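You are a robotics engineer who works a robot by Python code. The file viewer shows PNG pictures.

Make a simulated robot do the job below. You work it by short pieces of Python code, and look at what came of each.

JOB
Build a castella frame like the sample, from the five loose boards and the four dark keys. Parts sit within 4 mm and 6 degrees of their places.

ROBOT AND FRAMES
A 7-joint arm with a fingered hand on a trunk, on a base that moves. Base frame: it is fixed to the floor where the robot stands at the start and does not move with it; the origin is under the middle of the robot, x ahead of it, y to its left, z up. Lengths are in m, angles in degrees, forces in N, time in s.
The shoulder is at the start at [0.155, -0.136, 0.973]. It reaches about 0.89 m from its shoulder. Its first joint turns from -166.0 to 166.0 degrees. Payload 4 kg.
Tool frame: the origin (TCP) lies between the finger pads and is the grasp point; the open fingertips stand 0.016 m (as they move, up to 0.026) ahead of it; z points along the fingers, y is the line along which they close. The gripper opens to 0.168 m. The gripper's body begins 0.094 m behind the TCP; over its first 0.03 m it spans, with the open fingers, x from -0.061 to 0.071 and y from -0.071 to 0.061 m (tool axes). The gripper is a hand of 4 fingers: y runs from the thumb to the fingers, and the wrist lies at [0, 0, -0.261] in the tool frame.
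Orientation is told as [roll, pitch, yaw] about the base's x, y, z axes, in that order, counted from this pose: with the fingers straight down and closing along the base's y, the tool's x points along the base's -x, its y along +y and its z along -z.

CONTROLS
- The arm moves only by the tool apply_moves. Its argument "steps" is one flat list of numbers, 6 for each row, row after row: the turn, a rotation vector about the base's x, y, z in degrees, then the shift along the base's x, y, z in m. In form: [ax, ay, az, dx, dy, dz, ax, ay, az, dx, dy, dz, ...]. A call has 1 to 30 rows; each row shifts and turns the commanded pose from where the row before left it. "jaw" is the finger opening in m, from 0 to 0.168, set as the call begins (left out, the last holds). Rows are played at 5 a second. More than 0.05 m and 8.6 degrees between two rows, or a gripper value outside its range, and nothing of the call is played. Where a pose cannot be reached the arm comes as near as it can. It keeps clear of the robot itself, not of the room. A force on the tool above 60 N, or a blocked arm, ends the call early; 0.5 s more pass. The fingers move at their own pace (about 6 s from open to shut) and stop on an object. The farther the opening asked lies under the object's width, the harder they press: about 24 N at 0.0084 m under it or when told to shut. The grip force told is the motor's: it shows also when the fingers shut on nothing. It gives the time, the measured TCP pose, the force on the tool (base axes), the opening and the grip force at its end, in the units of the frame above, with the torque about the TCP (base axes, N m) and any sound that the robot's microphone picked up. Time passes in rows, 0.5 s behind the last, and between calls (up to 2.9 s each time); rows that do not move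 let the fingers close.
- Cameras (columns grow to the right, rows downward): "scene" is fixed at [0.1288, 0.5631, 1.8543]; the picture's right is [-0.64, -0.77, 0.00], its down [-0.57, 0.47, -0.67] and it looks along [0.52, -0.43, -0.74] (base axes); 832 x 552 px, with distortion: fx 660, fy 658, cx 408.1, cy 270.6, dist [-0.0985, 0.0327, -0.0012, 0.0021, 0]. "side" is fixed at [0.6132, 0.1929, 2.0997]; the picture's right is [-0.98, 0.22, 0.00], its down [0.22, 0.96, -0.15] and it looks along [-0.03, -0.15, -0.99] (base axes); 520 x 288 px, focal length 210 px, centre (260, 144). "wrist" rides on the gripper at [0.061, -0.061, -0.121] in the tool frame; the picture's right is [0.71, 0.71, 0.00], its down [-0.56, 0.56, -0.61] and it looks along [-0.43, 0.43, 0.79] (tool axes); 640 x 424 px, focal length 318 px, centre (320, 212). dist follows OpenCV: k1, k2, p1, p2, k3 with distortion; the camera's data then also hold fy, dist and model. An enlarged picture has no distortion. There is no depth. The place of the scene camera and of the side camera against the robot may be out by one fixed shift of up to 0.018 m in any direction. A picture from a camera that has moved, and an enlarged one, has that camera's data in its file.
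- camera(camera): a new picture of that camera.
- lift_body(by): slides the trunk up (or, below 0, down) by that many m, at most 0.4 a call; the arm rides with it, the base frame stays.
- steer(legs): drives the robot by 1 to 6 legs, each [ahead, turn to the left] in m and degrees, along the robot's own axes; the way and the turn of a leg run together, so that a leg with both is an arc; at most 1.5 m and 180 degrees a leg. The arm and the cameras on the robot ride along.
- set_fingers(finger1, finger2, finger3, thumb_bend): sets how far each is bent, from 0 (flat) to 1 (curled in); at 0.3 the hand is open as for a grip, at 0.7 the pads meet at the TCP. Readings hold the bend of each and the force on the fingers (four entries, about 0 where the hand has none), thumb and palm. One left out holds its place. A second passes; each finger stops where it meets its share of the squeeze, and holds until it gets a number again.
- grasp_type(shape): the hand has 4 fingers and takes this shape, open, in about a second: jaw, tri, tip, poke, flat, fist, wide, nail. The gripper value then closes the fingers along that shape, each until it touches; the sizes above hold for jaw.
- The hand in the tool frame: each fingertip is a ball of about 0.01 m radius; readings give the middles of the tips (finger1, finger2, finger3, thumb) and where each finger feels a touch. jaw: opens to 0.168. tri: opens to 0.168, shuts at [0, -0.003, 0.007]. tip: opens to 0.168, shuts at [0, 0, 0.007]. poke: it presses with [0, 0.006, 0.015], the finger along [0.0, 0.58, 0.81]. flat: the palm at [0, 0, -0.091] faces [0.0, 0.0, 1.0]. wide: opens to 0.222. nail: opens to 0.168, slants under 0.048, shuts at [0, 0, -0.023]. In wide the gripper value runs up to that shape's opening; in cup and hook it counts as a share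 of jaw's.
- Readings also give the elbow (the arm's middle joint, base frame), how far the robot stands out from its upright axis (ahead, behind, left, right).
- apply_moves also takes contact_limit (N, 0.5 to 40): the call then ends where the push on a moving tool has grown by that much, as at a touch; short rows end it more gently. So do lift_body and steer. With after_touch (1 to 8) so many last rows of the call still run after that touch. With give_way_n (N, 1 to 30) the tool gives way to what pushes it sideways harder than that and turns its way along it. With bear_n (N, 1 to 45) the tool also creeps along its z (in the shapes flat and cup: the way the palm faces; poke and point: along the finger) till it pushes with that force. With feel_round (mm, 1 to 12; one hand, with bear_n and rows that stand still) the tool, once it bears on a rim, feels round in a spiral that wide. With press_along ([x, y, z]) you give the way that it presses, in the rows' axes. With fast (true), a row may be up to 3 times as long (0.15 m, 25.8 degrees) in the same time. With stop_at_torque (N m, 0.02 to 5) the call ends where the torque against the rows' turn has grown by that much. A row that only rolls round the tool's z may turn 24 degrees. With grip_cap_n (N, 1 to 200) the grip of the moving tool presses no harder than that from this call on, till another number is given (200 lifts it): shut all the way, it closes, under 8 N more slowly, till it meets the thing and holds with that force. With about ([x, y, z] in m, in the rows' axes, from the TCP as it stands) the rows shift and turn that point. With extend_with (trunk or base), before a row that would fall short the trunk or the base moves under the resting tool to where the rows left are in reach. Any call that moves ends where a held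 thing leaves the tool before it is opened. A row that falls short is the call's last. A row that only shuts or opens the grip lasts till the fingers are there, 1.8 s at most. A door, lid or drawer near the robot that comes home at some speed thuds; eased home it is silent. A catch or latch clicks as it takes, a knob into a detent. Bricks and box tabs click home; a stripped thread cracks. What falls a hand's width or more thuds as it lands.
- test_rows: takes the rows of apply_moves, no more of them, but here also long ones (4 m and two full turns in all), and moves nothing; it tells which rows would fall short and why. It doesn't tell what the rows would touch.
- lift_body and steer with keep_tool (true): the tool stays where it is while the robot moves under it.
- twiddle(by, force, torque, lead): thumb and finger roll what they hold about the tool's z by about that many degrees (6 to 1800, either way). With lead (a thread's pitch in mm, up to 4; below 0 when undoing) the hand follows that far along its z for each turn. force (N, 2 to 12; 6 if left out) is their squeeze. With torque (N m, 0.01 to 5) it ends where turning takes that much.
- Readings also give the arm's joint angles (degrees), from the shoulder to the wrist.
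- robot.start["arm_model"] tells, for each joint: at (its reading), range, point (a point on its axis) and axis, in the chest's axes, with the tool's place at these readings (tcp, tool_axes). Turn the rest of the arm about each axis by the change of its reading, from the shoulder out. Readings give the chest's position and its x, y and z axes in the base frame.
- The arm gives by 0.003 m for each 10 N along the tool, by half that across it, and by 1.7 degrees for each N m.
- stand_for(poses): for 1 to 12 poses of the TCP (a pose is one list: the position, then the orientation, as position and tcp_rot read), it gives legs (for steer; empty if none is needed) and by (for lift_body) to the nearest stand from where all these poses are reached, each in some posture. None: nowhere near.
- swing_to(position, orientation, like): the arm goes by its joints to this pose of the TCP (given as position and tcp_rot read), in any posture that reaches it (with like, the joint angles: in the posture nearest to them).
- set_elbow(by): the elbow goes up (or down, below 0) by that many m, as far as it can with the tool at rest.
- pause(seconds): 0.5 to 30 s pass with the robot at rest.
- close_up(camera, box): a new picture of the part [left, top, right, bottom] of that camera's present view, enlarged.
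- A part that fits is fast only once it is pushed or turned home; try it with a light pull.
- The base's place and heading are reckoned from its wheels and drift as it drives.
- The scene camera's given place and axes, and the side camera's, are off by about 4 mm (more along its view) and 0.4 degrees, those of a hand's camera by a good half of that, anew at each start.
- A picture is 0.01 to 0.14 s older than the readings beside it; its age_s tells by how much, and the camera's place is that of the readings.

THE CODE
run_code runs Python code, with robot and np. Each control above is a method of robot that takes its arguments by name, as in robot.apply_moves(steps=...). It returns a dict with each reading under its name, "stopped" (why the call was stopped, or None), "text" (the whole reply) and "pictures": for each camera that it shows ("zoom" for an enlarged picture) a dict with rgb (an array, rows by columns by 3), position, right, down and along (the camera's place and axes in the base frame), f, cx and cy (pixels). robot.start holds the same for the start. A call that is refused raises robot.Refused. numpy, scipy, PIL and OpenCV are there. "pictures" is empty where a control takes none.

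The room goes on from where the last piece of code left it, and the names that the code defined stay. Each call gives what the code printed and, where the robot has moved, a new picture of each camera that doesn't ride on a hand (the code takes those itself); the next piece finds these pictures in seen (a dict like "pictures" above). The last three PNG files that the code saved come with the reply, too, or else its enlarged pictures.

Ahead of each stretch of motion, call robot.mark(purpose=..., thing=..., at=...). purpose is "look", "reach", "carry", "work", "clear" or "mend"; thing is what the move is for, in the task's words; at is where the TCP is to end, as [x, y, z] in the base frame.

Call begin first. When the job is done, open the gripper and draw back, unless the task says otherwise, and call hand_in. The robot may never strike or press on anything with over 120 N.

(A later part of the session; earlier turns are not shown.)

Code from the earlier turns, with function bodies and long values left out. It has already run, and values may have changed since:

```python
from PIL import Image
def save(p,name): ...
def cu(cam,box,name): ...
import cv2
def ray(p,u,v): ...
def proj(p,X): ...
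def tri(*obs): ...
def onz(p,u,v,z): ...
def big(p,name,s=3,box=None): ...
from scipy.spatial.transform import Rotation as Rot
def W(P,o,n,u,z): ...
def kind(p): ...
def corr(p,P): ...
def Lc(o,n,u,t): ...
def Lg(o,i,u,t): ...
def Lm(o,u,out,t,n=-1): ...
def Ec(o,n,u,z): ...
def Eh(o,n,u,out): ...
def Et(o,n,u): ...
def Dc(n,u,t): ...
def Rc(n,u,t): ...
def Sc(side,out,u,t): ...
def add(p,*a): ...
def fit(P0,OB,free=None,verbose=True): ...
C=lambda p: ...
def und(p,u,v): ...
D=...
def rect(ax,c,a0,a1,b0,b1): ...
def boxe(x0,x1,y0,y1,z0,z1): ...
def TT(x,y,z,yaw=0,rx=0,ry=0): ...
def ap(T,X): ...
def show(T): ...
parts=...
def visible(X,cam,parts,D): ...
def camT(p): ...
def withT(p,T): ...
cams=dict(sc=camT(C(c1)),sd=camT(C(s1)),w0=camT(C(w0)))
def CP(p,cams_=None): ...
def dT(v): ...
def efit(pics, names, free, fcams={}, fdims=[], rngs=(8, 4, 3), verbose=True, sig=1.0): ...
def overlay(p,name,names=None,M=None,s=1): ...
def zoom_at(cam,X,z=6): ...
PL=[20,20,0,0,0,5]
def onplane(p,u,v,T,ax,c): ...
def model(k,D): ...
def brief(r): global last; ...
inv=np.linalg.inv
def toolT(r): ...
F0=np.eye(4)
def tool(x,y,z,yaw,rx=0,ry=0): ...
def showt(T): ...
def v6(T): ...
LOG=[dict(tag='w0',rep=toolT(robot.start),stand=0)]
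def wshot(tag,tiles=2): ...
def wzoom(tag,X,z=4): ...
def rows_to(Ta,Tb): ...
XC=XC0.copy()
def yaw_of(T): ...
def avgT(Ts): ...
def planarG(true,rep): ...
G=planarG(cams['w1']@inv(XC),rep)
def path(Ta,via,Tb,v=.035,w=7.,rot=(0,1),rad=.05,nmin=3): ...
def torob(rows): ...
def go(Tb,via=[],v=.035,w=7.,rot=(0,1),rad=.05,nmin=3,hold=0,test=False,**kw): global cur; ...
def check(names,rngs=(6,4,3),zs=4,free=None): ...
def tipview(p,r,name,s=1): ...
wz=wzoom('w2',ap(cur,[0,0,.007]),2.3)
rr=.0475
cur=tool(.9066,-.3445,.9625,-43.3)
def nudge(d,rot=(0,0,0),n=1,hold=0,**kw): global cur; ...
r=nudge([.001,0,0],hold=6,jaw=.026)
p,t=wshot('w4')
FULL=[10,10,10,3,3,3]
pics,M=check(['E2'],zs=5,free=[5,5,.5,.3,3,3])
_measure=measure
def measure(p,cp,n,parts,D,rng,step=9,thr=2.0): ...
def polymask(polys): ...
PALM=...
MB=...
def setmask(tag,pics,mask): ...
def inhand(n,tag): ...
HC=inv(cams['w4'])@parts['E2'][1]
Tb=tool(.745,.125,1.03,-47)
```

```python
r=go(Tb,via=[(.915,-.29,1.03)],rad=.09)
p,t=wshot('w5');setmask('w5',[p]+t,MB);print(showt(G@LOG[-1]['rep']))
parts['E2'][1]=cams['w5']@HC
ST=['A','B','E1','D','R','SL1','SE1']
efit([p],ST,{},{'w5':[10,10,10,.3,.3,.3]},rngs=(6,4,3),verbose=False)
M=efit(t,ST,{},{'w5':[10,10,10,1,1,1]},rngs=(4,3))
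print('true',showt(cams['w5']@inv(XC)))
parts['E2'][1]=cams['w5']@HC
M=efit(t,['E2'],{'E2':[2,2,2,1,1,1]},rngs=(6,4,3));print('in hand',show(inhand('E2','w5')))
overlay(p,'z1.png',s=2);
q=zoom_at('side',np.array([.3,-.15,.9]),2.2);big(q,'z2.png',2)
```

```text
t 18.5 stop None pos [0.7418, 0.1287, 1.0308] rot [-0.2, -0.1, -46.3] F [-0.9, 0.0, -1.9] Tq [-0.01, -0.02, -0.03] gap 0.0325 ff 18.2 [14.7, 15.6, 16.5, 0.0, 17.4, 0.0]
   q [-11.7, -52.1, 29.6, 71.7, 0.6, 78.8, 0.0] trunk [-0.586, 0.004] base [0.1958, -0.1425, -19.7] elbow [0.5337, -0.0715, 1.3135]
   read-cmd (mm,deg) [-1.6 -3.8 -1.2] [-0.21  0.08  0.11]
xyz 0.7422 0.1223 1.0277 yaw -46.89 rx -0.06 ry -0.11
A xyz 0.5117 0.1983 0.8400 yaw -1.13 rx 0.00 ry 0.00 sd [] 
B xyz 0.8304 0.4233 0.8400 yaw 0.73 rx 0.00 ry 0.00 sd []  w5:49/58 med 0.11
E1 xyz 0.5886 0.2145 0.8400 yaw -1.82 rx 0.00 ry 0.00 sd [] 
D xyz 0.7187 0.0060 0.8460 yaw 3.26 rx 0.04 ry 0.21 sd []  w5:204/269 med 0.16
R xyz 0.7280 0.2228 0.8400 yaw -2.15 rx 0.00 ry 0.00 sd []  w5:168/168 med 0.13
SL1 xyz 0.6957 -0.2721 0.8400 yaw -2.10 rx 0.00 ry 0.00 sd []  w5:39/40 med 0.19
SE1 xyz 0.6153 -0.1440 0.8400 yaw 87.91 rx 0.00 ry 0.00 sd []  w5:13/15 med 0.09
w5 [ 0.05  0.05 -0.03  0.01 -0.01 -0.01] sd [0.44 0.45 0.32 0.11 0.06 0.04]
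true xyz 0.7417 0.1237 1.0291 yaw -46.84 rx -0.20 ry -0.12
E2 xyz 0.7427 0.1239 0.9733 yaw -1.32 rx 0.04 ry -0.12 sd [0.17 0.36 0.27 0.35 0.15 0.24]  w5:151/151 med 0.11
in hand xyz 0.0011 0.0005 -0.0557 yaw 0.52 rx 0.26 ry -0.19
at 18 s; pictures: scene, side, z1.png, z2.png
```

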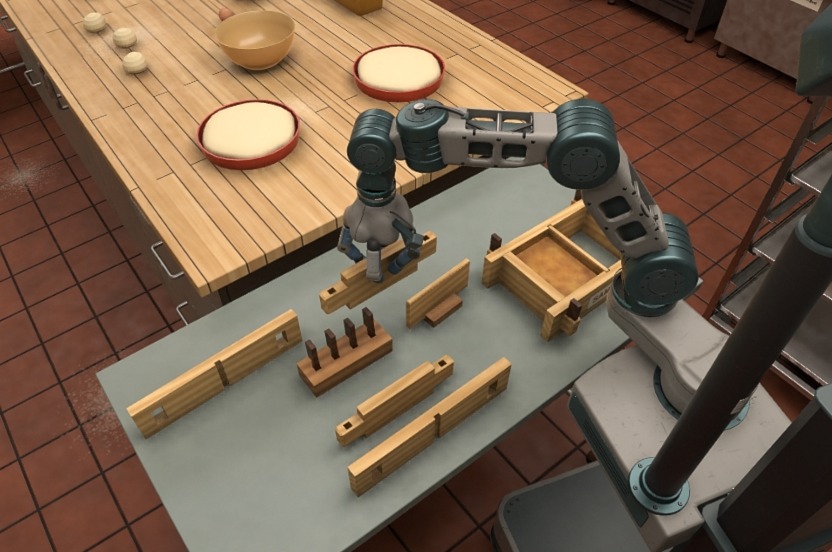

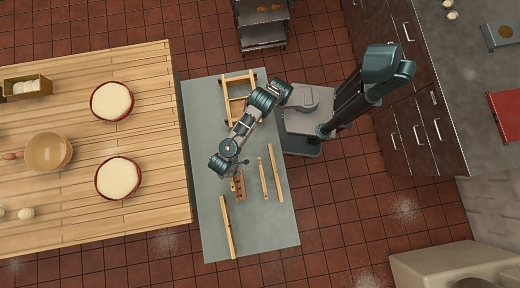

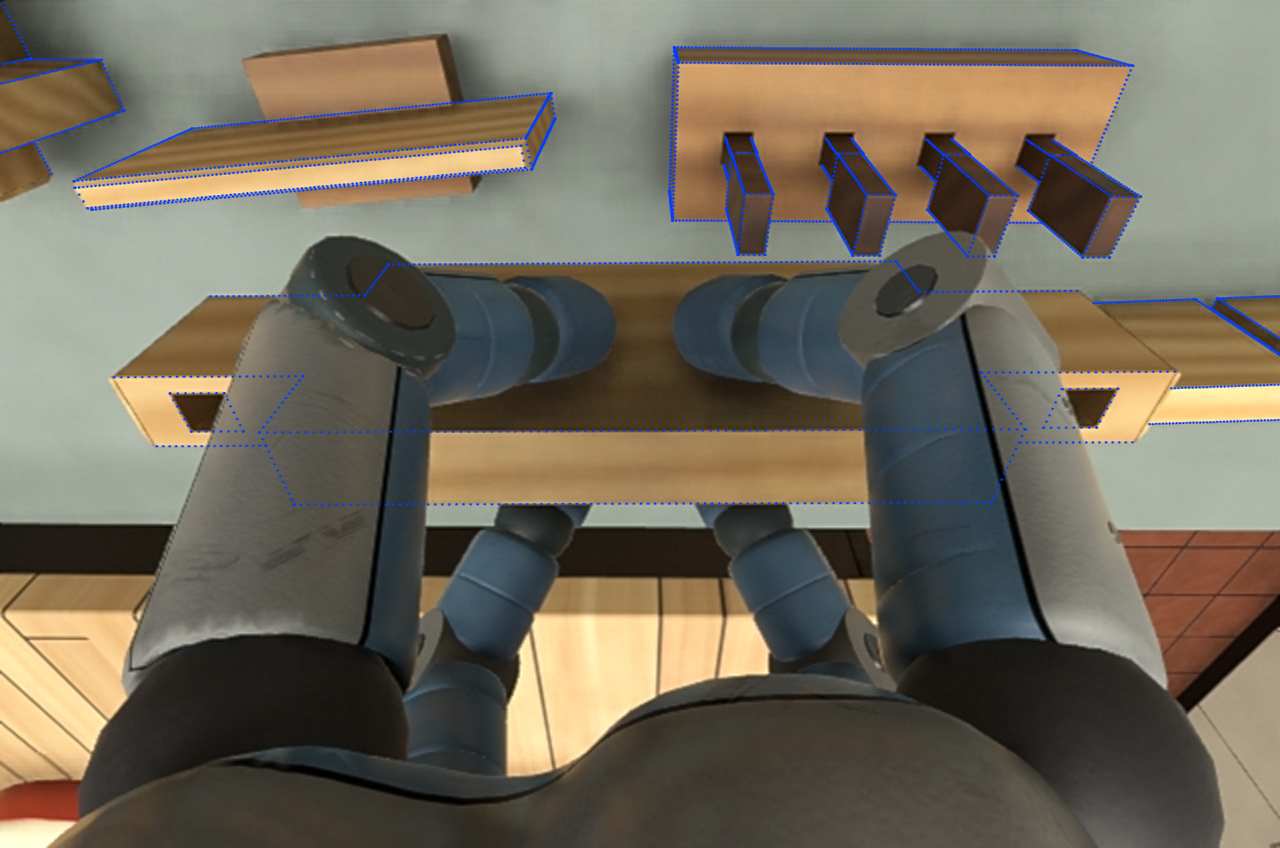

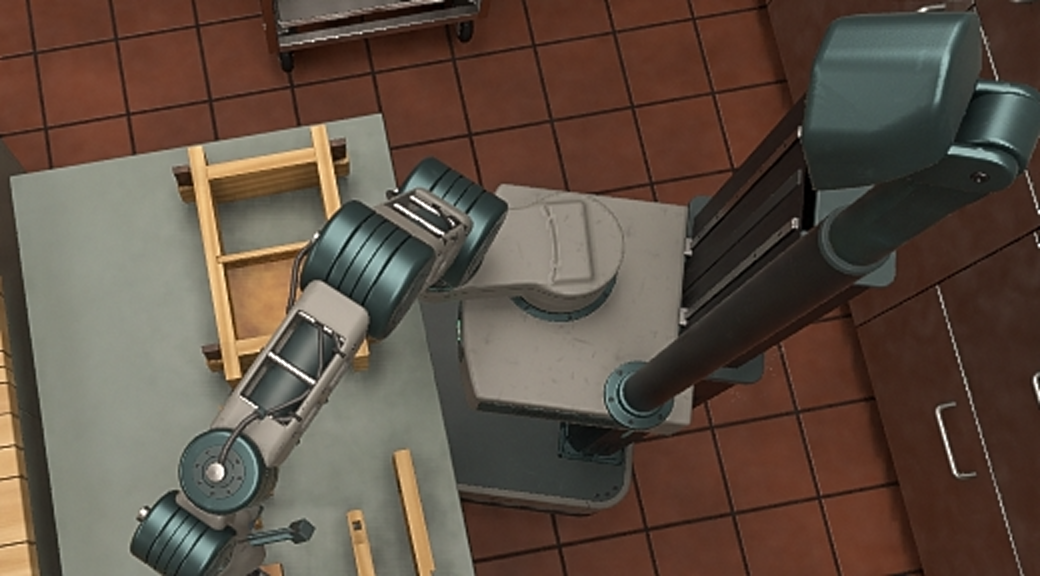

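```python
HC=inv(cams['w5'])@parts['E2'][1]
Bse=G@TT(.198,-.141,0,-19.55)
for uv in ((500,185),(478,402),(462,330),(690,207),(690,425)):
    X=onz(CP(q),uv[0]/2,uv[1]/2,.905);x=ap(inv(Bse),X);print(X,x,np.hypot(*x[:2]))
for uv in ((628,490),(600,510),(470,497)):
    for z in (.15,.25): X=onz(CP(q),uv[0]/2,uv[1]/2,z);x=ap(inv(Bse),X);print('base',x,np.hypot(*x[:2]))
# table edges at the left end
e1=zoom_at('side',np.array([.55,.55,.84]),5);e2=zoom_at('scene',np.array([.68,.55,.84]),3);big(e1,'z1.png',2);save(e2,'z2.png')
```

```text
[ 0.2922 -0.2998  0.905 ] [ 0.1436 -0.1145  0.907 ] 0.18359703156310397
[ 0.3939 -0.0103  0.905 ] [0.1394 0.1923 0.907 ] 0.23751256428060363
[ 0.3915 -0.1107  0.905 ] [0.1717 0.0973 0.907 ] 0.19731792080062985
[ 0.0455 -0.2125  0.905 ] [-0.1181 -0.1174  0.907 ] 0.1665460880218608
[0.128  0.0804 0.905 ] [-0.1415  0.186   0.907 ] 0.2336842658286464
base [-0.2777  0.1666  0.152 ] 0.3238169311750122
base [-0.2499  0.182   0.252 ] 0.30913205199026683
base [-0.2225  0.217   0.152 ] 0.3107904855931263
base [-0.1975  0.2298  0.252 ] 0.30303680691968926
base [0.054 0.226 0.152] 0.23234206178384267
base [0.0648 0.2383 0.252 ] 0.24698575772772585
at 18 s; pictures: z1.png, z2.png
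```

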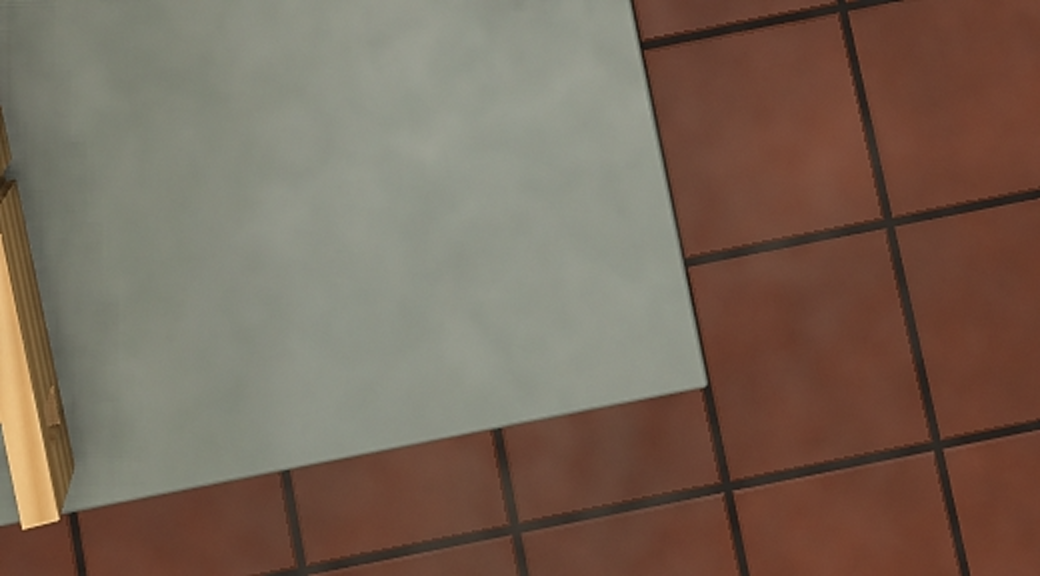

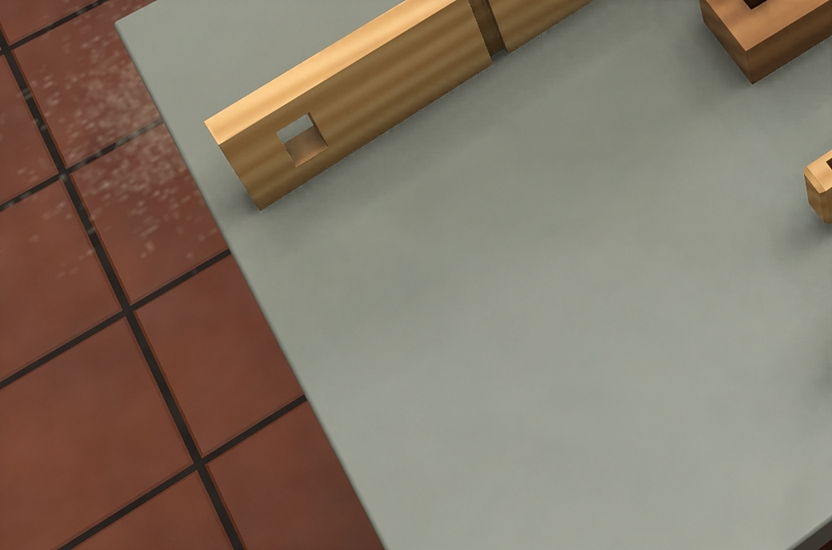

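```python
print([onz(CP(e1),u/2,v/2,.84) for u,v in ((708,387),(70,513),(632,0))],[onz(CP(e2),u,v,.84) for u,v in ((115,22),(230,252),(385,549))])
r=brief(robot.steer(legs=[[0,106]],keep_tool=True))
if not r['stopped'] and abs(r['position'][2]-1.03)<.008:
    r=brief(robot.steer(legs=[[.335,0]]))
print(r['text'])
```

```text
[array([0.4589, 0.6254, 0.84  ]), array([0.8261, 0.6116, 0.84  ]), array([0.4497, 0.4093, 0.84  ])] [array([1.0062, 0.6039, 0.84  ]), array([0.8047, 0.6134, 0.84  ]), array([0.5902, 0.6207, 0.84  ])]
t 34.1 stop None pos [0.7583, 0.0954, 1.0319] rot [-0.1, 0.0, -49.6] F [1.3, -0.3, -0.8] Tq [0.03, 0.01, 0.0] gap 0.0325 ff 17.7 [14.9, 15.2, 17.9, 0.0, 18.0, 0.0]
   q [72.9, -10.5, 21.3, 83.8, 0.0, 74.9, -19.7] trunk [-0.585, 0.005] base [0.1984, -0.1414, 83.2] elbow [0.4877, -0.0077, 1.3339]
t 36.9 stop None pos [0.7943, 0.4345, 1.0307] rot [-0.1, 0.0, -49.2] F [0.2, -0.3, -1.3] Tq [0.01, -0.01, -0.03] gap 0.0327 ff 18.1 [15.0, 15.2, 17.8, 0.1, 18.1, 0.0]
   q [72.9, -10.5, 21.4, 83.7, 0.0, 75.0, -19.7] trunk [-0.585, 0.005] base [0.2358, 0.1954, 83.3] elbow [0.5268, 0.3317, 1.334]
clock: 36.9
position: [0.7943, 0.4345, 1.0307]
tcp_rot: [-0.1, 0.0, -49.2]
wrist_force: [0.2, -0.3, -1.3]
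ft_torque: [0.01, -0.01, -0.03]
finger_gap: 0.0327
finger_force: 18.1
shape: jaw
bend: [0.64, 0.64, 0.64, 0.63]
finger forces: [15.0, 15.2, 17.8, 0.1, 18.1, 0.0]
fingertips: [[0.0233, -0.0001, 0.0054], [-0.0001, 0.023, 0.0048], [-0.0239, -0.0003, 0.0047], [-0.0007, -0.0231, 0.0063]]
touch: [[0.0191, 0.0049, 0.0052], [0.0042, 0.019, 0.0053], [-0.0194, -0.0046, 0.0046], [-0.0041, -0.0183, 0.0058]]
joint angles: [72.9, -10.5, 21.4, 83.7, 0.0, 75.0, -19.7]
elbow: [0.5268, 0.3317, 1.334]
trunk travel left (down, up): [-0.585, 0.005]
robot x, y, heading: [0.2358, 0.1954, 83.3]
stands out: [0.363, 0.258, 0.267, 0.588]
chest position: [0.2372, 0.1957, 1.1007]
chest axes: [[0.1155, 0.9933, 0.0], [-0.9933, 0.1155, 0.0002], [0.0002, 0.0, 1.0]]
at 37 s; pictures: scene, side
```

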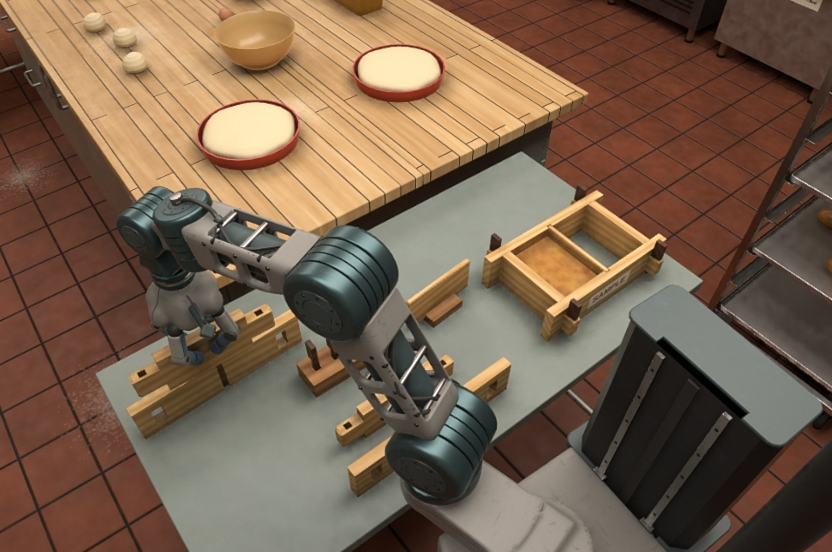

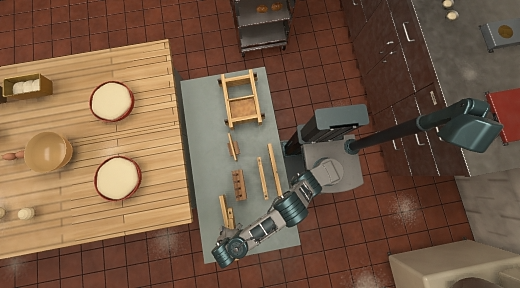

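```python
stand=2
p,t=wshot('w6');setmask('w6',[p]+t,MB);print(showt(G@LOG[-1]['rep']))
parts['E2'][1]=cams['w6']@HC
q=zoom_at('scene',ap(parts['E2'][1],[0,0,.03]),4)
overlay(p,'z1.png',s=2);overlay(q,'z2.png');
```

```text
xyz 0.7976 0.4269 1.0291 yaw -49.88 rx -0.06 ry -0.16
at 37 s; pictures: z1.png, z2.png
```

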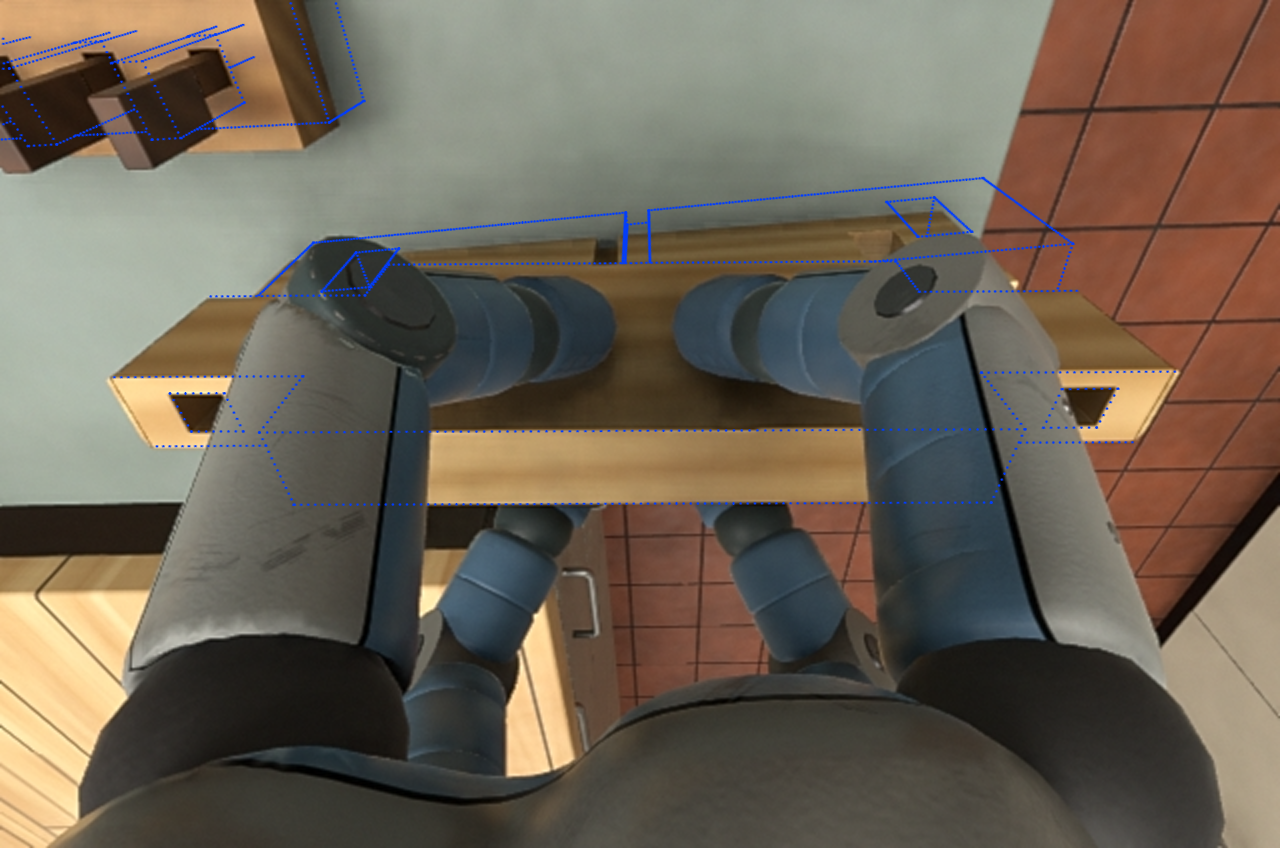

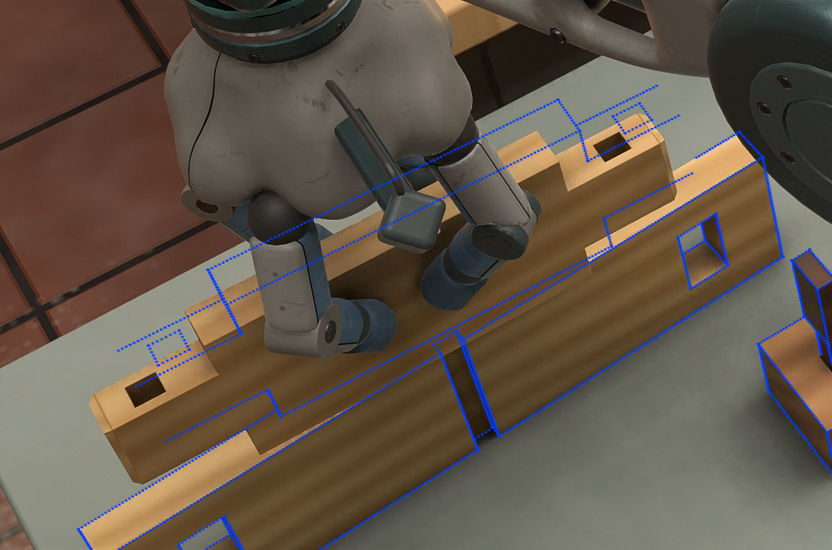

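```python
zz=parts['E2'][1][2,3];a=onz(CP(q),146,390,zz+.06);b=onz(CP(q),612,147,zz+.06);print(a,b,np.linalg.norm(a-b))
parts['E2'][1]=TT(*((a+b)/2)[:2],zz,np.degrees(np.arctan2(-(a-b)[0],(a-b)[1])))
q2=zoom_at('side',ap(parts['E2'][1],[0,0,.03]),5)
efit([q,q2],['E2'],{'E2':[5,5,2,.3,.5,2]},rngs=(6,4,3))
cams['w6']=parts['E2'][1]@inv(HC)
M=efit([q,q2]+t,['E2','B','R'],{'E2':FULL},{'w6':[10,10,10,1,1,1]},rngs=(6,4,3))
print('true',showt(cams['w6']@inv(XC)));print('in hand',show(inhand('E2','w6')))
rep=avgT([LOG[-1]['rep'],toolT(last)]);G=planarG(cams['w6']@inv(XC),rep);print('G',show(G))
print('base',show(G@TT(.2365,.1955,0,83.35)))
for l in LOG: print(l['tag'],v6(inv(l['rep'])@cams[l['tag']]@inv(XC)))
overlay(p,'z1.png',s=2);
```

```text
[0.7933 0.5421 1.0334] [0.7826 0.3419 1.0334] 0.20042724583334212
E2 xyz 0.7883 0.4421 0.9741 yaw -3.17 rx -0.02 ry -0.59 sd [0.52 0.31 0.66 0.23 0.2  0.2 ]  sc:195/208 med 0.13 sd:36/37 med 0.06
E2 xyz 0.7882 0.4420 0.9744 yaw -3.23 rx -0.12 ry -0.70 sd [0.33 0.26 0.46 0.23 0.15 0.19]  sc:195/208 med 0.12 sd:36/37 med 0.19 w6:126/130 med 0.15
B xyz 0.8304 0.4233 0.8400 yaw 0.73 rx 0.00 ry 0.00 sd []  sc:209/226 med 0.42 sd:26/28 med 0.36 w6:86/88 med 0.08
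R xyz 0.7280 0.2228 0.8400 yaw -2.15 rx 0.00 ry 0.00 sd []  sc:33/33 med 0.33 w6:52/54 med 0.09
w6 [ 0.02  1.69 -0.08  0.64  0.03  0.15] sd [0.99 0.26 0.56 0.08 0.16 0.06]
true xyz 0.7867 0.4421 1.0300 yaw -48.79 rx -0.28 ry 0.04
in hand xyz 0.0017 0.0002 -0.0556 yaw 0.56 rx 0.05 ry -0.93
G xyz -0.0034 0.0011 -0.0009 yaw 0.45 rx 0.00 ry 0.00
base xyz 0.2316 0.1985 -0.0009 yaw 83.80 rx 0.00 ry 0.00
w0 [-0.53 -1.04  0.4   0.18 -0.03  0.13]
w1 [ 1.38 -5.54  1.22  0.16  0.02  0.58]
w2 [-4.39 -5.81  1.5   0.15  0.09  0.54]
w3 [-4.66 -7.43  0.28  0.14 -0.01  0.57]
w4 [-5.23 -7.95  2.34  0.26 -0.13  0.69]
w5 [-5.16 -3.44  0.61  0.14 -0.    0.54]
w6 [ 9.38 -0.01  1.11  0.22  0.21 -0.5 ]
at 37 s; pictures: z1.png
```

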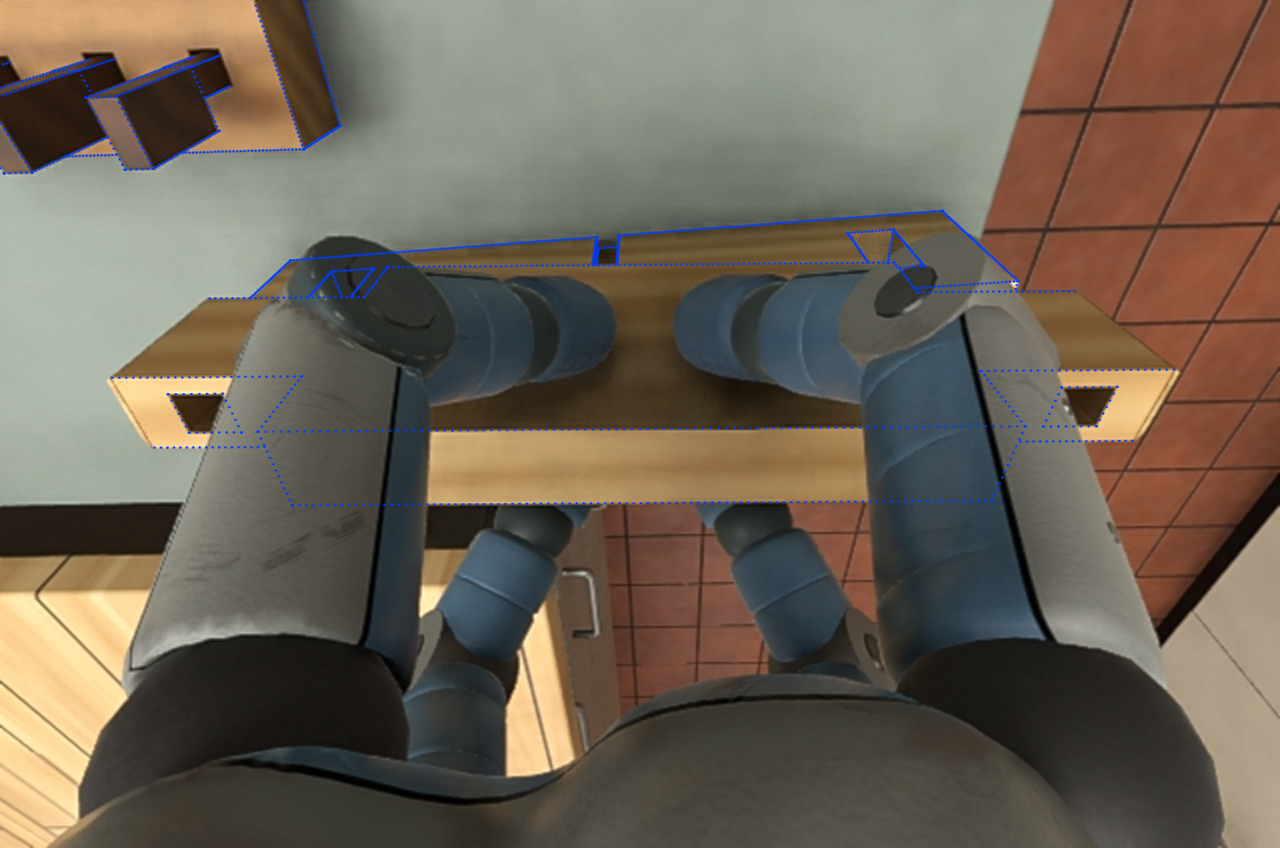

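```python
Tt=cams['w6']@inv(XC)
X,e=tri((CP(q),331,338),(CP(p),905/2,291/2));print('knuckle',ap(inv(Tt),X),e)
print('base ball',onplane(q,278,217,Tt,1,0))
def finger_pts(r):
    # two-link finger in its own plane: base, knuckle, tip (radius, z)
    b=np.array([FB[0],FB[1]]);t=np.array([r,.0065]);d=np.linalg.norm(t-b);a=(l1**2-l2**2+d*d)/(2*d);h=np.sqrt(max(l1**2-a*a,0));u=(t-b)/d
    return b,b+a*u+h*np.array([u[1],-u[0]]),t
k_=ap(inv(Tt),X)[[0,2]];FB=onplane(q,278,217,Tt,1,0)[[0,2]];l1=np.linalg.norm(k_-FB);l2=np.linalg.norm(k_-[.0263,.0065]);print(FB,l1,l2,finger_pts(.039))
def hand_balls(gap):
    out=[]
    for i,d in enumerate(((1,0),(0,1),(-1,0),(0,-1))):
        b,k,t=finger_pts((gap[i] if np.ndim(gap) else gap)/2+.01)
        for (p0,p1,r0,r1) in ((b,k,.013,.014),(k,t+(k-t)*.2,.013,.012),(t+(k-t)*.2,t,.012,.0095)):
            for s in np.linspace(0,1,12): x=p0+(p1-p0)*s;out.append([x[0]*d[0],x[0]*d[1],x[1],r0+(r1-r0)*s])
    return np.array(out)
def clearance(T,gap,names):
    Bs=hand_balls(gap);X=ap(T,Bs[:,:3]);o={}
    for n in names:
        k,Tp=parts[n];x=ap(inv(Tp),X)
        o[n]=round(1e3*float(min((np.linalg.norm(x-np.clip(x,b[0::2],b[1::2]),axis=1)-Bs[:,3]).min() for b in model(k,D)[1])),1)
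    return o
im=np.asarray(q['rgb']).astype(np.uint8).copy()
for b in hand_balls(.0327)[::3]:
    X=ap(Tt,b[:3]);u,v=proj(CP(q),X);cv2.circle(im,(int(u),int(v)),int(q['f']*b[3]/((X-CP(q)['position'])@CP(q)['along'])),(255,0,0),1)
Image.fromarray(im).save('z1.png')
for x in (.755,.76,.765):
    print(x,[clearance(tool(x,.48,.8957,-47.6),g,['B']) for g in (.033,.044,.05,.058)])
```

```text
knuckle [ 0.0593 -0.0088 -0.0413] [np.float64(0.000826995048616893), np.float64(0.0008269950486164247)]
base ball [ 0.0476  0.     -0.0982]
[ 0.0476 -0.0982] 0.0580754588092183 0.05809893640779421 (array([ 0.0476, -0.0982]), array([ 0.068 , -0.0439]), array([0.039 , 0.0065]))
0.755 [{'B': 12.7}, {'B': 10.7}, {'B': 9.5}, {'B': 7.9}]
0.76 [{'B': 8.7}, {'B': 6.3}, {'B': 5.0}, {'B': 3.4}]
0.765 [{'B': 4.4}, {'B': 1.8}, {'B': 0.6}, {'B': -1.2}]
at 37 s; pictures: z1.png
```

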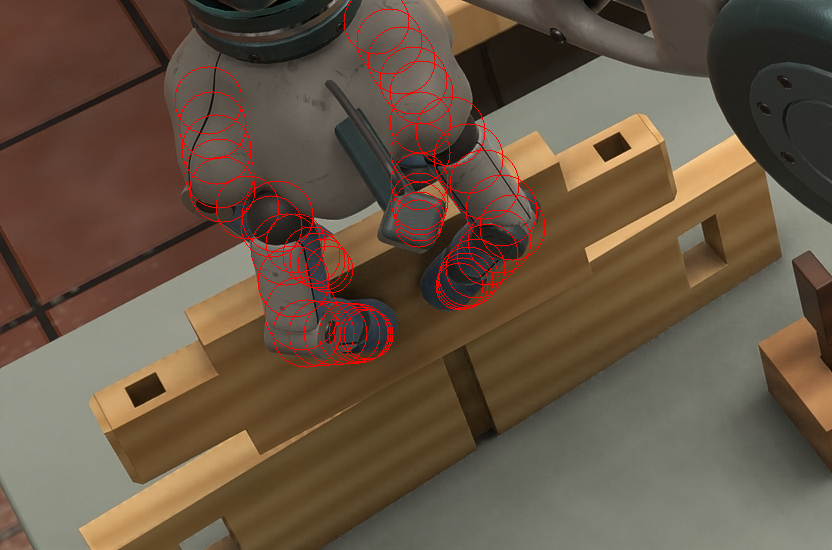

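```python
HC=inv(cams['w6'])@parts['E2'][1]
FR=TT(.632,.4848,.84,-2.15)
tru=cams['w6']@inv(XC);cur=tru.copy()
def move_part(n,Tgoal,**kw):
    # moves the tool so that the held part goes from its measured pose to Tgoal
    dlt=Tgoal@inv(parts[n][1]);Tn=dlt@tru;Tb=cur.copy();Tb[:3,:3]=dlt[:3,:3]@cur[:3,:3];Tb[:3,3]+=Tn[:3,3]-tru[:3,3]
    return go(Tb,**kw)
nshot=6;cams['sc0']=cams['sc'].copy();cams['sd0']=cams['sd'].copy()
def look(held,static,mask=None,free={},pts=None,zs=5,rngs=(6,4,3),prior=[1.5,1.5,1.5,.7,1.5,.7],tiles=2,verbose=True,extra=None):
    global nshot,tru,HC,p,t,pics,M,tag
    nshot+=1;tag='w%d'%nshot;p,t=wshot(tag,tiles)
    if held: parts[held][1]=cams[tag]@HC
    if extra: t=t+[wzoom(tag,X,z) for X,z in extra()]
    if mask is not None: setmask(tag,[p]+t,mask)
    if pts is None: pts=[ap(parts[held][1],[0,y,.04]) for y in (-.07,.07)]
    pics=[zoom_at('scene',np.array(X),zs) for X in pts]+[zoom_at('side',np.mean(pts,0),5)]
    cams['sc']=cams['sc0'].copy();cams['sd']=cams['sd0'].copy()
    names=([held] if held else [])+list(static)+[n for n in free if n not in static]
    if held:
        efit([p],[held],{held:prior},rngs=(5,3),verbose=False);efit(t,[held],{held:prior},rngs=(4,3),verbose=False);HC=inv(cams[tag])@parts[held][1]
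        efit(pics,[held],{held:[3,3,1.5,.15,.3,.3]},rngs=(10,6,4),verbose=False);cams[tag]=parts[held][1]@inv(HC)
    else: efit([p],names,{},{tag:[3,3,3,.2,.2,.2]},rngs=(6,4,3),verbose=False)
    fr=dict(free)
    if held: fr[held]=prior
    M=efit(pics+t,names,fr,{tag:[2,2,2,.15,.15,.15],'sc':[0,0,0,.01,.01,0]},rngs=rngs,verbose=verbose)
    tru=cams[tag]@inv(XC);LOG[-1]['cmd']=cur.copy();LOG[-1]['read']=toolT(last)
    print(tag,'true',showt(tru));print('   true-cmd',(rows_to(cur,tru)*[1,1,1,1e3,1e3,1e3]).round(2),' true-read',(rows_to(G@avgT([LOG[-1]['rep'],toolT(last)]),tru)*[1,1,1,1e3,1e3,1e3]).round(2))
    if held: HC=inv(cams[tag])@parts[held][1];print('   in hand',show(inhand(held,tag)))
goalE2=FR@TT(.125,0,0)
r=move_part('E2',TT(0,0,.004)@goalE2,via=[(.756,.48,.99)],v=.022,rad=.04)
look('E2',['B','R'],MB)
print('err',v6(inv(goalE2)@parts['E2'][1]));overlay(p,'z1.png',s=2);overlay(pics[1],'z2.png');
```

```text
t 39.4 stop None pos [0.7647, 0.473, 0.9023] rot [-0.3, 0.4, -48.4] F [0.0, 0.4, -1.3] Tq [-0.02, 0.02, 0.02] gap 0.0327 ff 18.8 [15.0, 15.1, 18.0, 0.0, 18.0, 0.0]
   q [69.4, -12.1, 28.4, 100.7, -0.5, 51.2, -15.1] trunk [-0.585, 0.005] base [0.2358, 0.1953, 83.3] elbow [0.5483, 0.3643, 1.3178]
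   read-cmd (mm,deg) [1.4 0.1 1.8] [ 0.1  -0.44 -0.24]
E2 xyz 0.7560 0.4803 0.8436 yaw -2.36 rx -0.05 ry -0.35 sd [0.22 0.2  0.32 0.17 0.1  0.12]  sc:331/340 med 0.11 sd:32/32 med 0.13 w7:130/130 med 0.11
B xyz 0.8304 0.4233 0.8400 yaw 0.73 rx 0.00 ry 0.00 sd []  sc:195/210 med 0.11 sd:56/60 med 0.29 w7:165/171 med 0.17
R xyz 0.7280 0.2228 0.8400 yaw -2.15 rx 0.00 ry 0.00 sd []  sc:62/64 med 0.15 w7:34/34 med 0.06
w7 [-0.07  0.02 -0.21  0.03 -0.03  0.01] sd [0.4  0.28 0.26 0.09 0.09 0.03]
sc [0.   0.01] sd [0. 0.]
w7 true xyz 0.7549 0.4803 0.8992 yaw -47.91 rx -0.47 ry 0.40
   true-cmd [-0.01 -0.32 -0.19 -1.29  0.24 -0.37]  true-read [-0.07  0.17  0.06 -1.74  0.29 -0.66]
   in hand xyz 0.0017 0.0002 -0.0556 yaw 0.54 rx -0.01 ry -0.97
err [-0.95  0.19  3.61 -0.05 -0.35 -0.21]
at 39 s; pictures: scene, side, z1.png, z2.png
```

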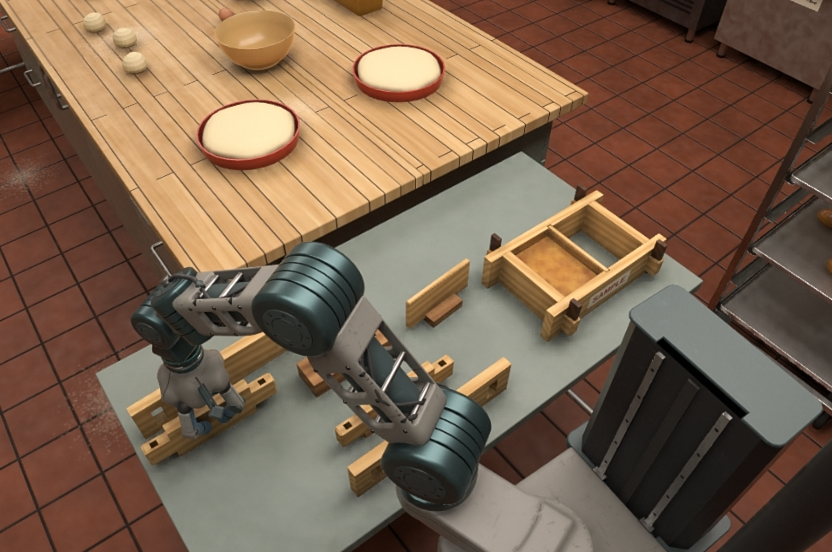

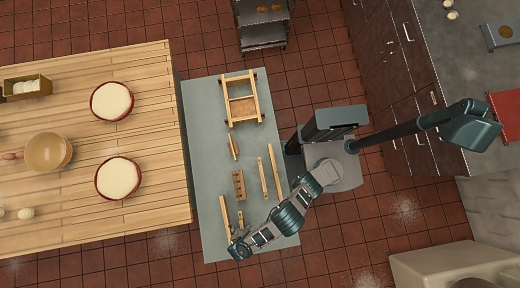

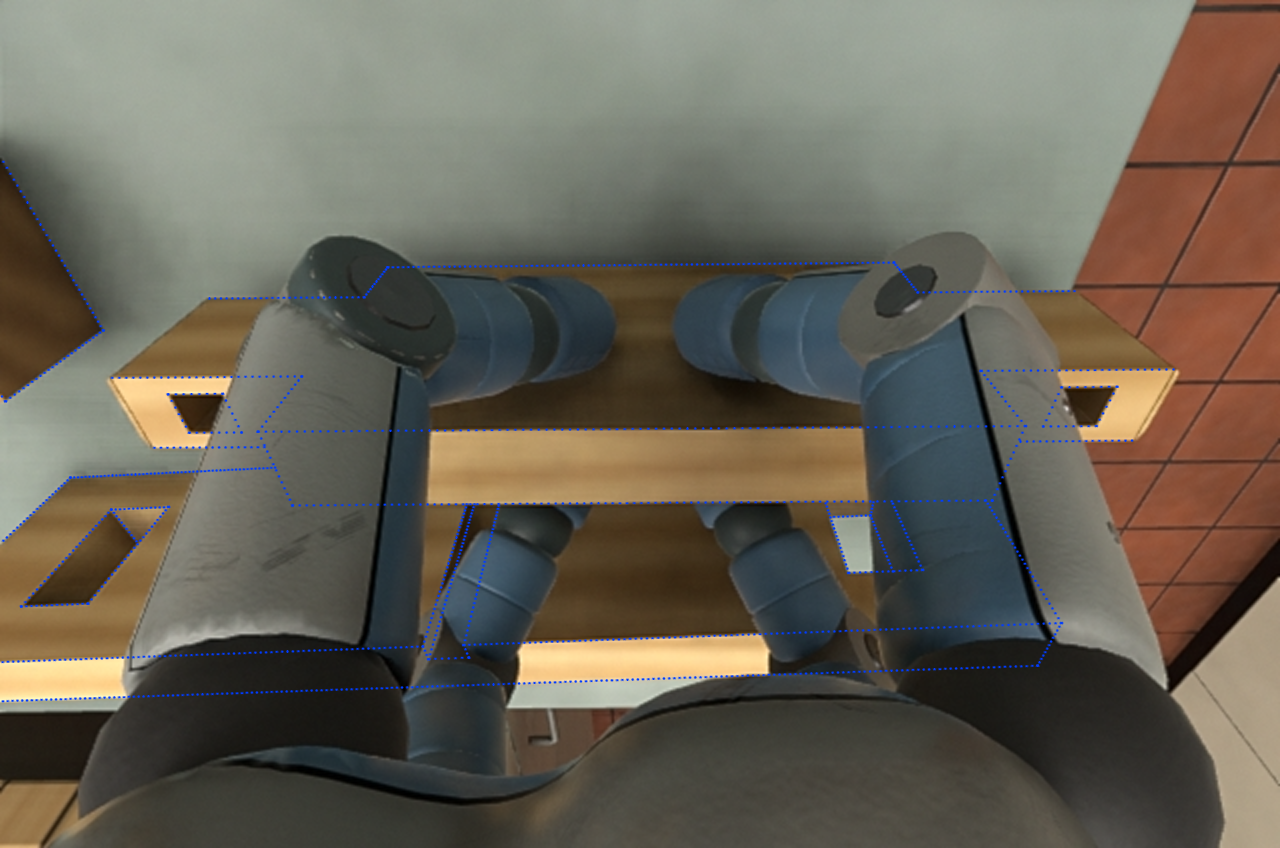

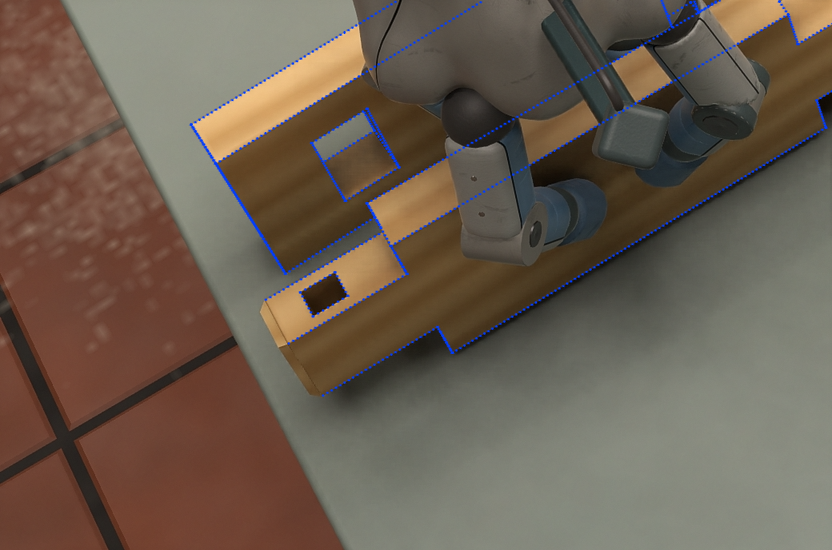

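```python
r=move_part('E2',TT(0,0,-.0002)@goalE2,hold=2);print(r.get('mean force'))
look('E2',['B','R'],MB)
print('err',v6(inv(goalE2)@parts['E2'][1]))
```

```text
t 40.9 stop None pos [0.764, 0.472, 0.8977] rot [-0.8, 0.8, -47.9] F [1.2, -0.4, -0.7] Tq [-0.02, 0.0, -0.05] gap 0.0325 ff 18.2 [15.3, 14.9, 18.1, 0.0, 17.8, 0.0]
   q [69.5, -11.8, 29.6, 99.6, -0.9, 51.8, -15.7] trunk [-0.585, 0.005] base [0.2358, 0.1953, 83.3] elbow [0.5487, 0.3659, 1.3097]
   read-cmd (mm,deg) [-0.6 -0.6  1. ] [-0.   -0.16  0.06]
[-0.13, -0.17, -1.25]
E2 xyz 0.7569 0.4800 0.8404 yaw -1.88 rx 0.20 ry 0.13 sd [0.22 0.19 0.31 0.17 0.11 0.11]  sc:332/344 med 0.10 sd:32/32 med 0.19 w8:128/128 med 0.11
B xyz 0.8304 0.4233 0.8400 yaw 0.73 rx 0.00 ry 0.00 sd []  sc:188/207 med 0.10 sd:55/57 med 0.30 w8:165/175 med 0.23
R xyz 0.7280 0.2228 0.8400 yaw -2.15 rx 0.00 ry 0.00 sd []  sc:60/62 med 0.12 w8:31/31 med 0.14
w8 [ 0.2  -0.03 -0.49  0.01 -0.12 -0.02] sd [0.4  0.27 0.26 0.09 0.09 0.03]
sc [0.   0.01] sd [0. 0.]
w8 true xyz 0.7562 0.4796 0.8960 yaw -47.33 rx -0.99 ry 0.95
   true-cmd [-0.02  0.09  0.18 -1.24 -0.16  0.25]  true-read [-0.08  0.26  0.13 -0.67  0.43  0.29]
   in hand xyz 0.0020 0.0005 -0.0556 yaw 0.44 rx 0.23 ry -1.24
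err [-0.02 -0.09  0.43  0.2   0.13  0.27]
at 41 s; pictures: scene, side, 124_zoom.png, 125_zoom.png, 126_zoom.png
```

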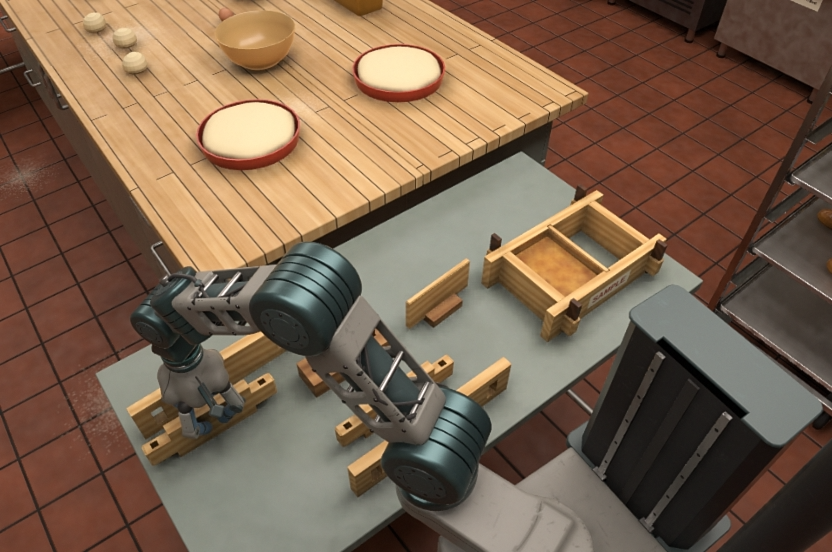

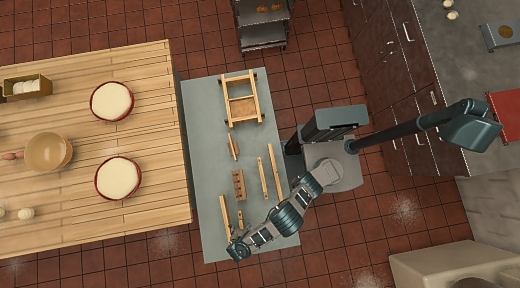

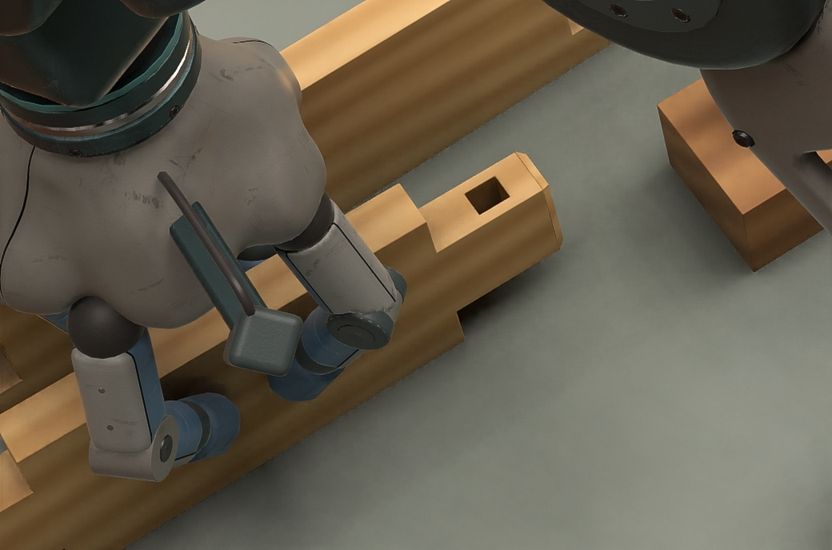

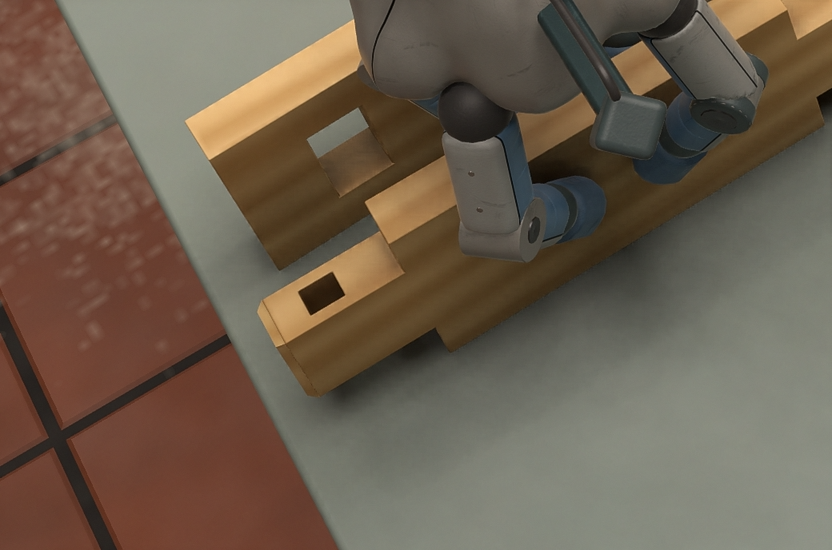

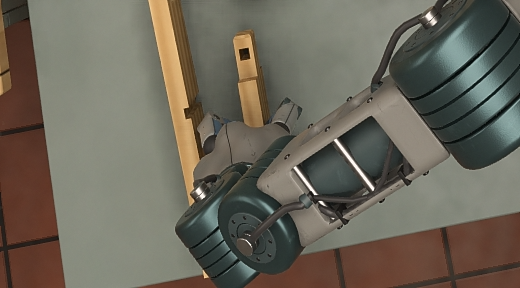

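```python
robot.mark(purpose='clear',thing='far end board',at=[0.756,0.48,0.96])
r=nudge([0,0,-.0004],hold=1,jaw=.05)
Tb=tool(.5886+.001,.2145,.95,-1.82-45)
via=[(.7574,.4797,.985),(.5896,.2145,.985)]
go(Tb,via=via,rad=[.045,.03],test=True)
robot.mark(purpose='reach',thing='near end board',at=[0.589,0.215,0.90])
r=go(Tb,via=via,rad=[.045,.03],rot=(.25,.9))
look(None,['A','R','B'],None,free={'E2':PL,'E1':PL},pts=[(.757,.43,.88),(.757,.53,.88),(.589,.215,.88)])
print('err',v6(inv(goalE2)@parts['E2'][1]));overlay(p,'z1.png',s=2);
```

```text
t 42.2 stop None pos [0.7634, 0.4724, 0.8977] rot [-0.8, 0.8, -47.9] F [0.2, -0.4, 0.4] Tq [0.0, -0.03, 0.0] gap 0.0491 ff 0.1 [0.0, 0.0, 0.0, 0.0, 0.0, 0.1]
   q [69.5, -11.8, 29.6, 99.8, -0.9, 51.6, -15.7] trunk [-0.585, 0.005] base [0.2358, 0.1953, 83.3] elbow [0.5487, 0.3659, 1.3097]
15 rows: every row is in reach
fingertips at the last pose, as now bent (base frame): [[0.572, 0.233, 0.945], [0.621, 0.232, 0.945], [0.619, 0.183, 0.945], [0.569, 0.185, 0.945]]
t 45.8 stop None pos [0.595, 0.208, 0.9528] rot [0.2, 0.1, -47.3] F [0.2, -0.4, 0.8] Tq [0.0, -0.01, -0.03] gap 0.0489 ff 0.1 [0.0, 0.0, 0.1, 0.0, 0.0, 0.0]
   q [105.5, -26.3, -18.7, 146.7, -0.4, 51.9, -38.2] trunk [-0.585, 0.005] base [0.2358, 0.1953, 83.3] elbow [0.3438, 0.1883, 1.3606]
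   read-cmd (mm,deg) [ 0.3 -0.7  1.9] [ 0.21 -0.08 -0.03]
A xyz 0.5117 0.1983 0.8400 yaw -1.13 rx 0.00 ry 0.00 sd []  sc:144/145 med 0.20 sd:29/31 med 0.17 w9:138/138 med 0.08
R xyz 0.7280 0.2228 0.8400 yaw -2.15 rx 0.00 ry 0.00 sd []  sc:125/128 med 0.10 sd:27/27 med 0.18 w9:83/83 med 0.17
B xyz 0.8304 0.4233 0.8400 yaw 0.73 rx 0.00 ry 0.00 sd []  sc:395/419 med 0.12 sd:86/89 med 0.34 w9:29/34 med 0.14
E2 xyz 0.7561 0.4795 0.8404 yaw -1.74 rx 0.21 ry 0.13 sd [0.07 0.13 0.04]  sc:517/528 med 0.14 sd:54/54 med 0.37 w9:34/35 med 0.05
E1 xyz 0.5887 0.2145 0.8400 yaw -1.84 rx 0.00 ry 0.00 sd [0.07 0.18 0.05]  sc:201/203 med 0.10 sd:18/18 med 0.11 w9:122/126 med 0.13
w9 [-0.1   0.69 -0.34  0.15 -0.01 -0.04] sd [0.37 0.29 0.2  0.06 0.06 0.03]
sc [-0.    0.01] sd [0. 0.]
w9 true xyz 0.5903 0.2134 0.9507 yaw -46.80 rx 0.15 ry 0.11
   true-cmd [ 0.19 -0.03  0.02  0.73 -1.1   0.74]  true-read [-0.05  0.16  0.11  0.62 -0.92 -0.4 ]
err [-0.77 -0.66  0.43  0.2   0.13  0.41]
at 46 s; pictures: scene, side, z1.png
```

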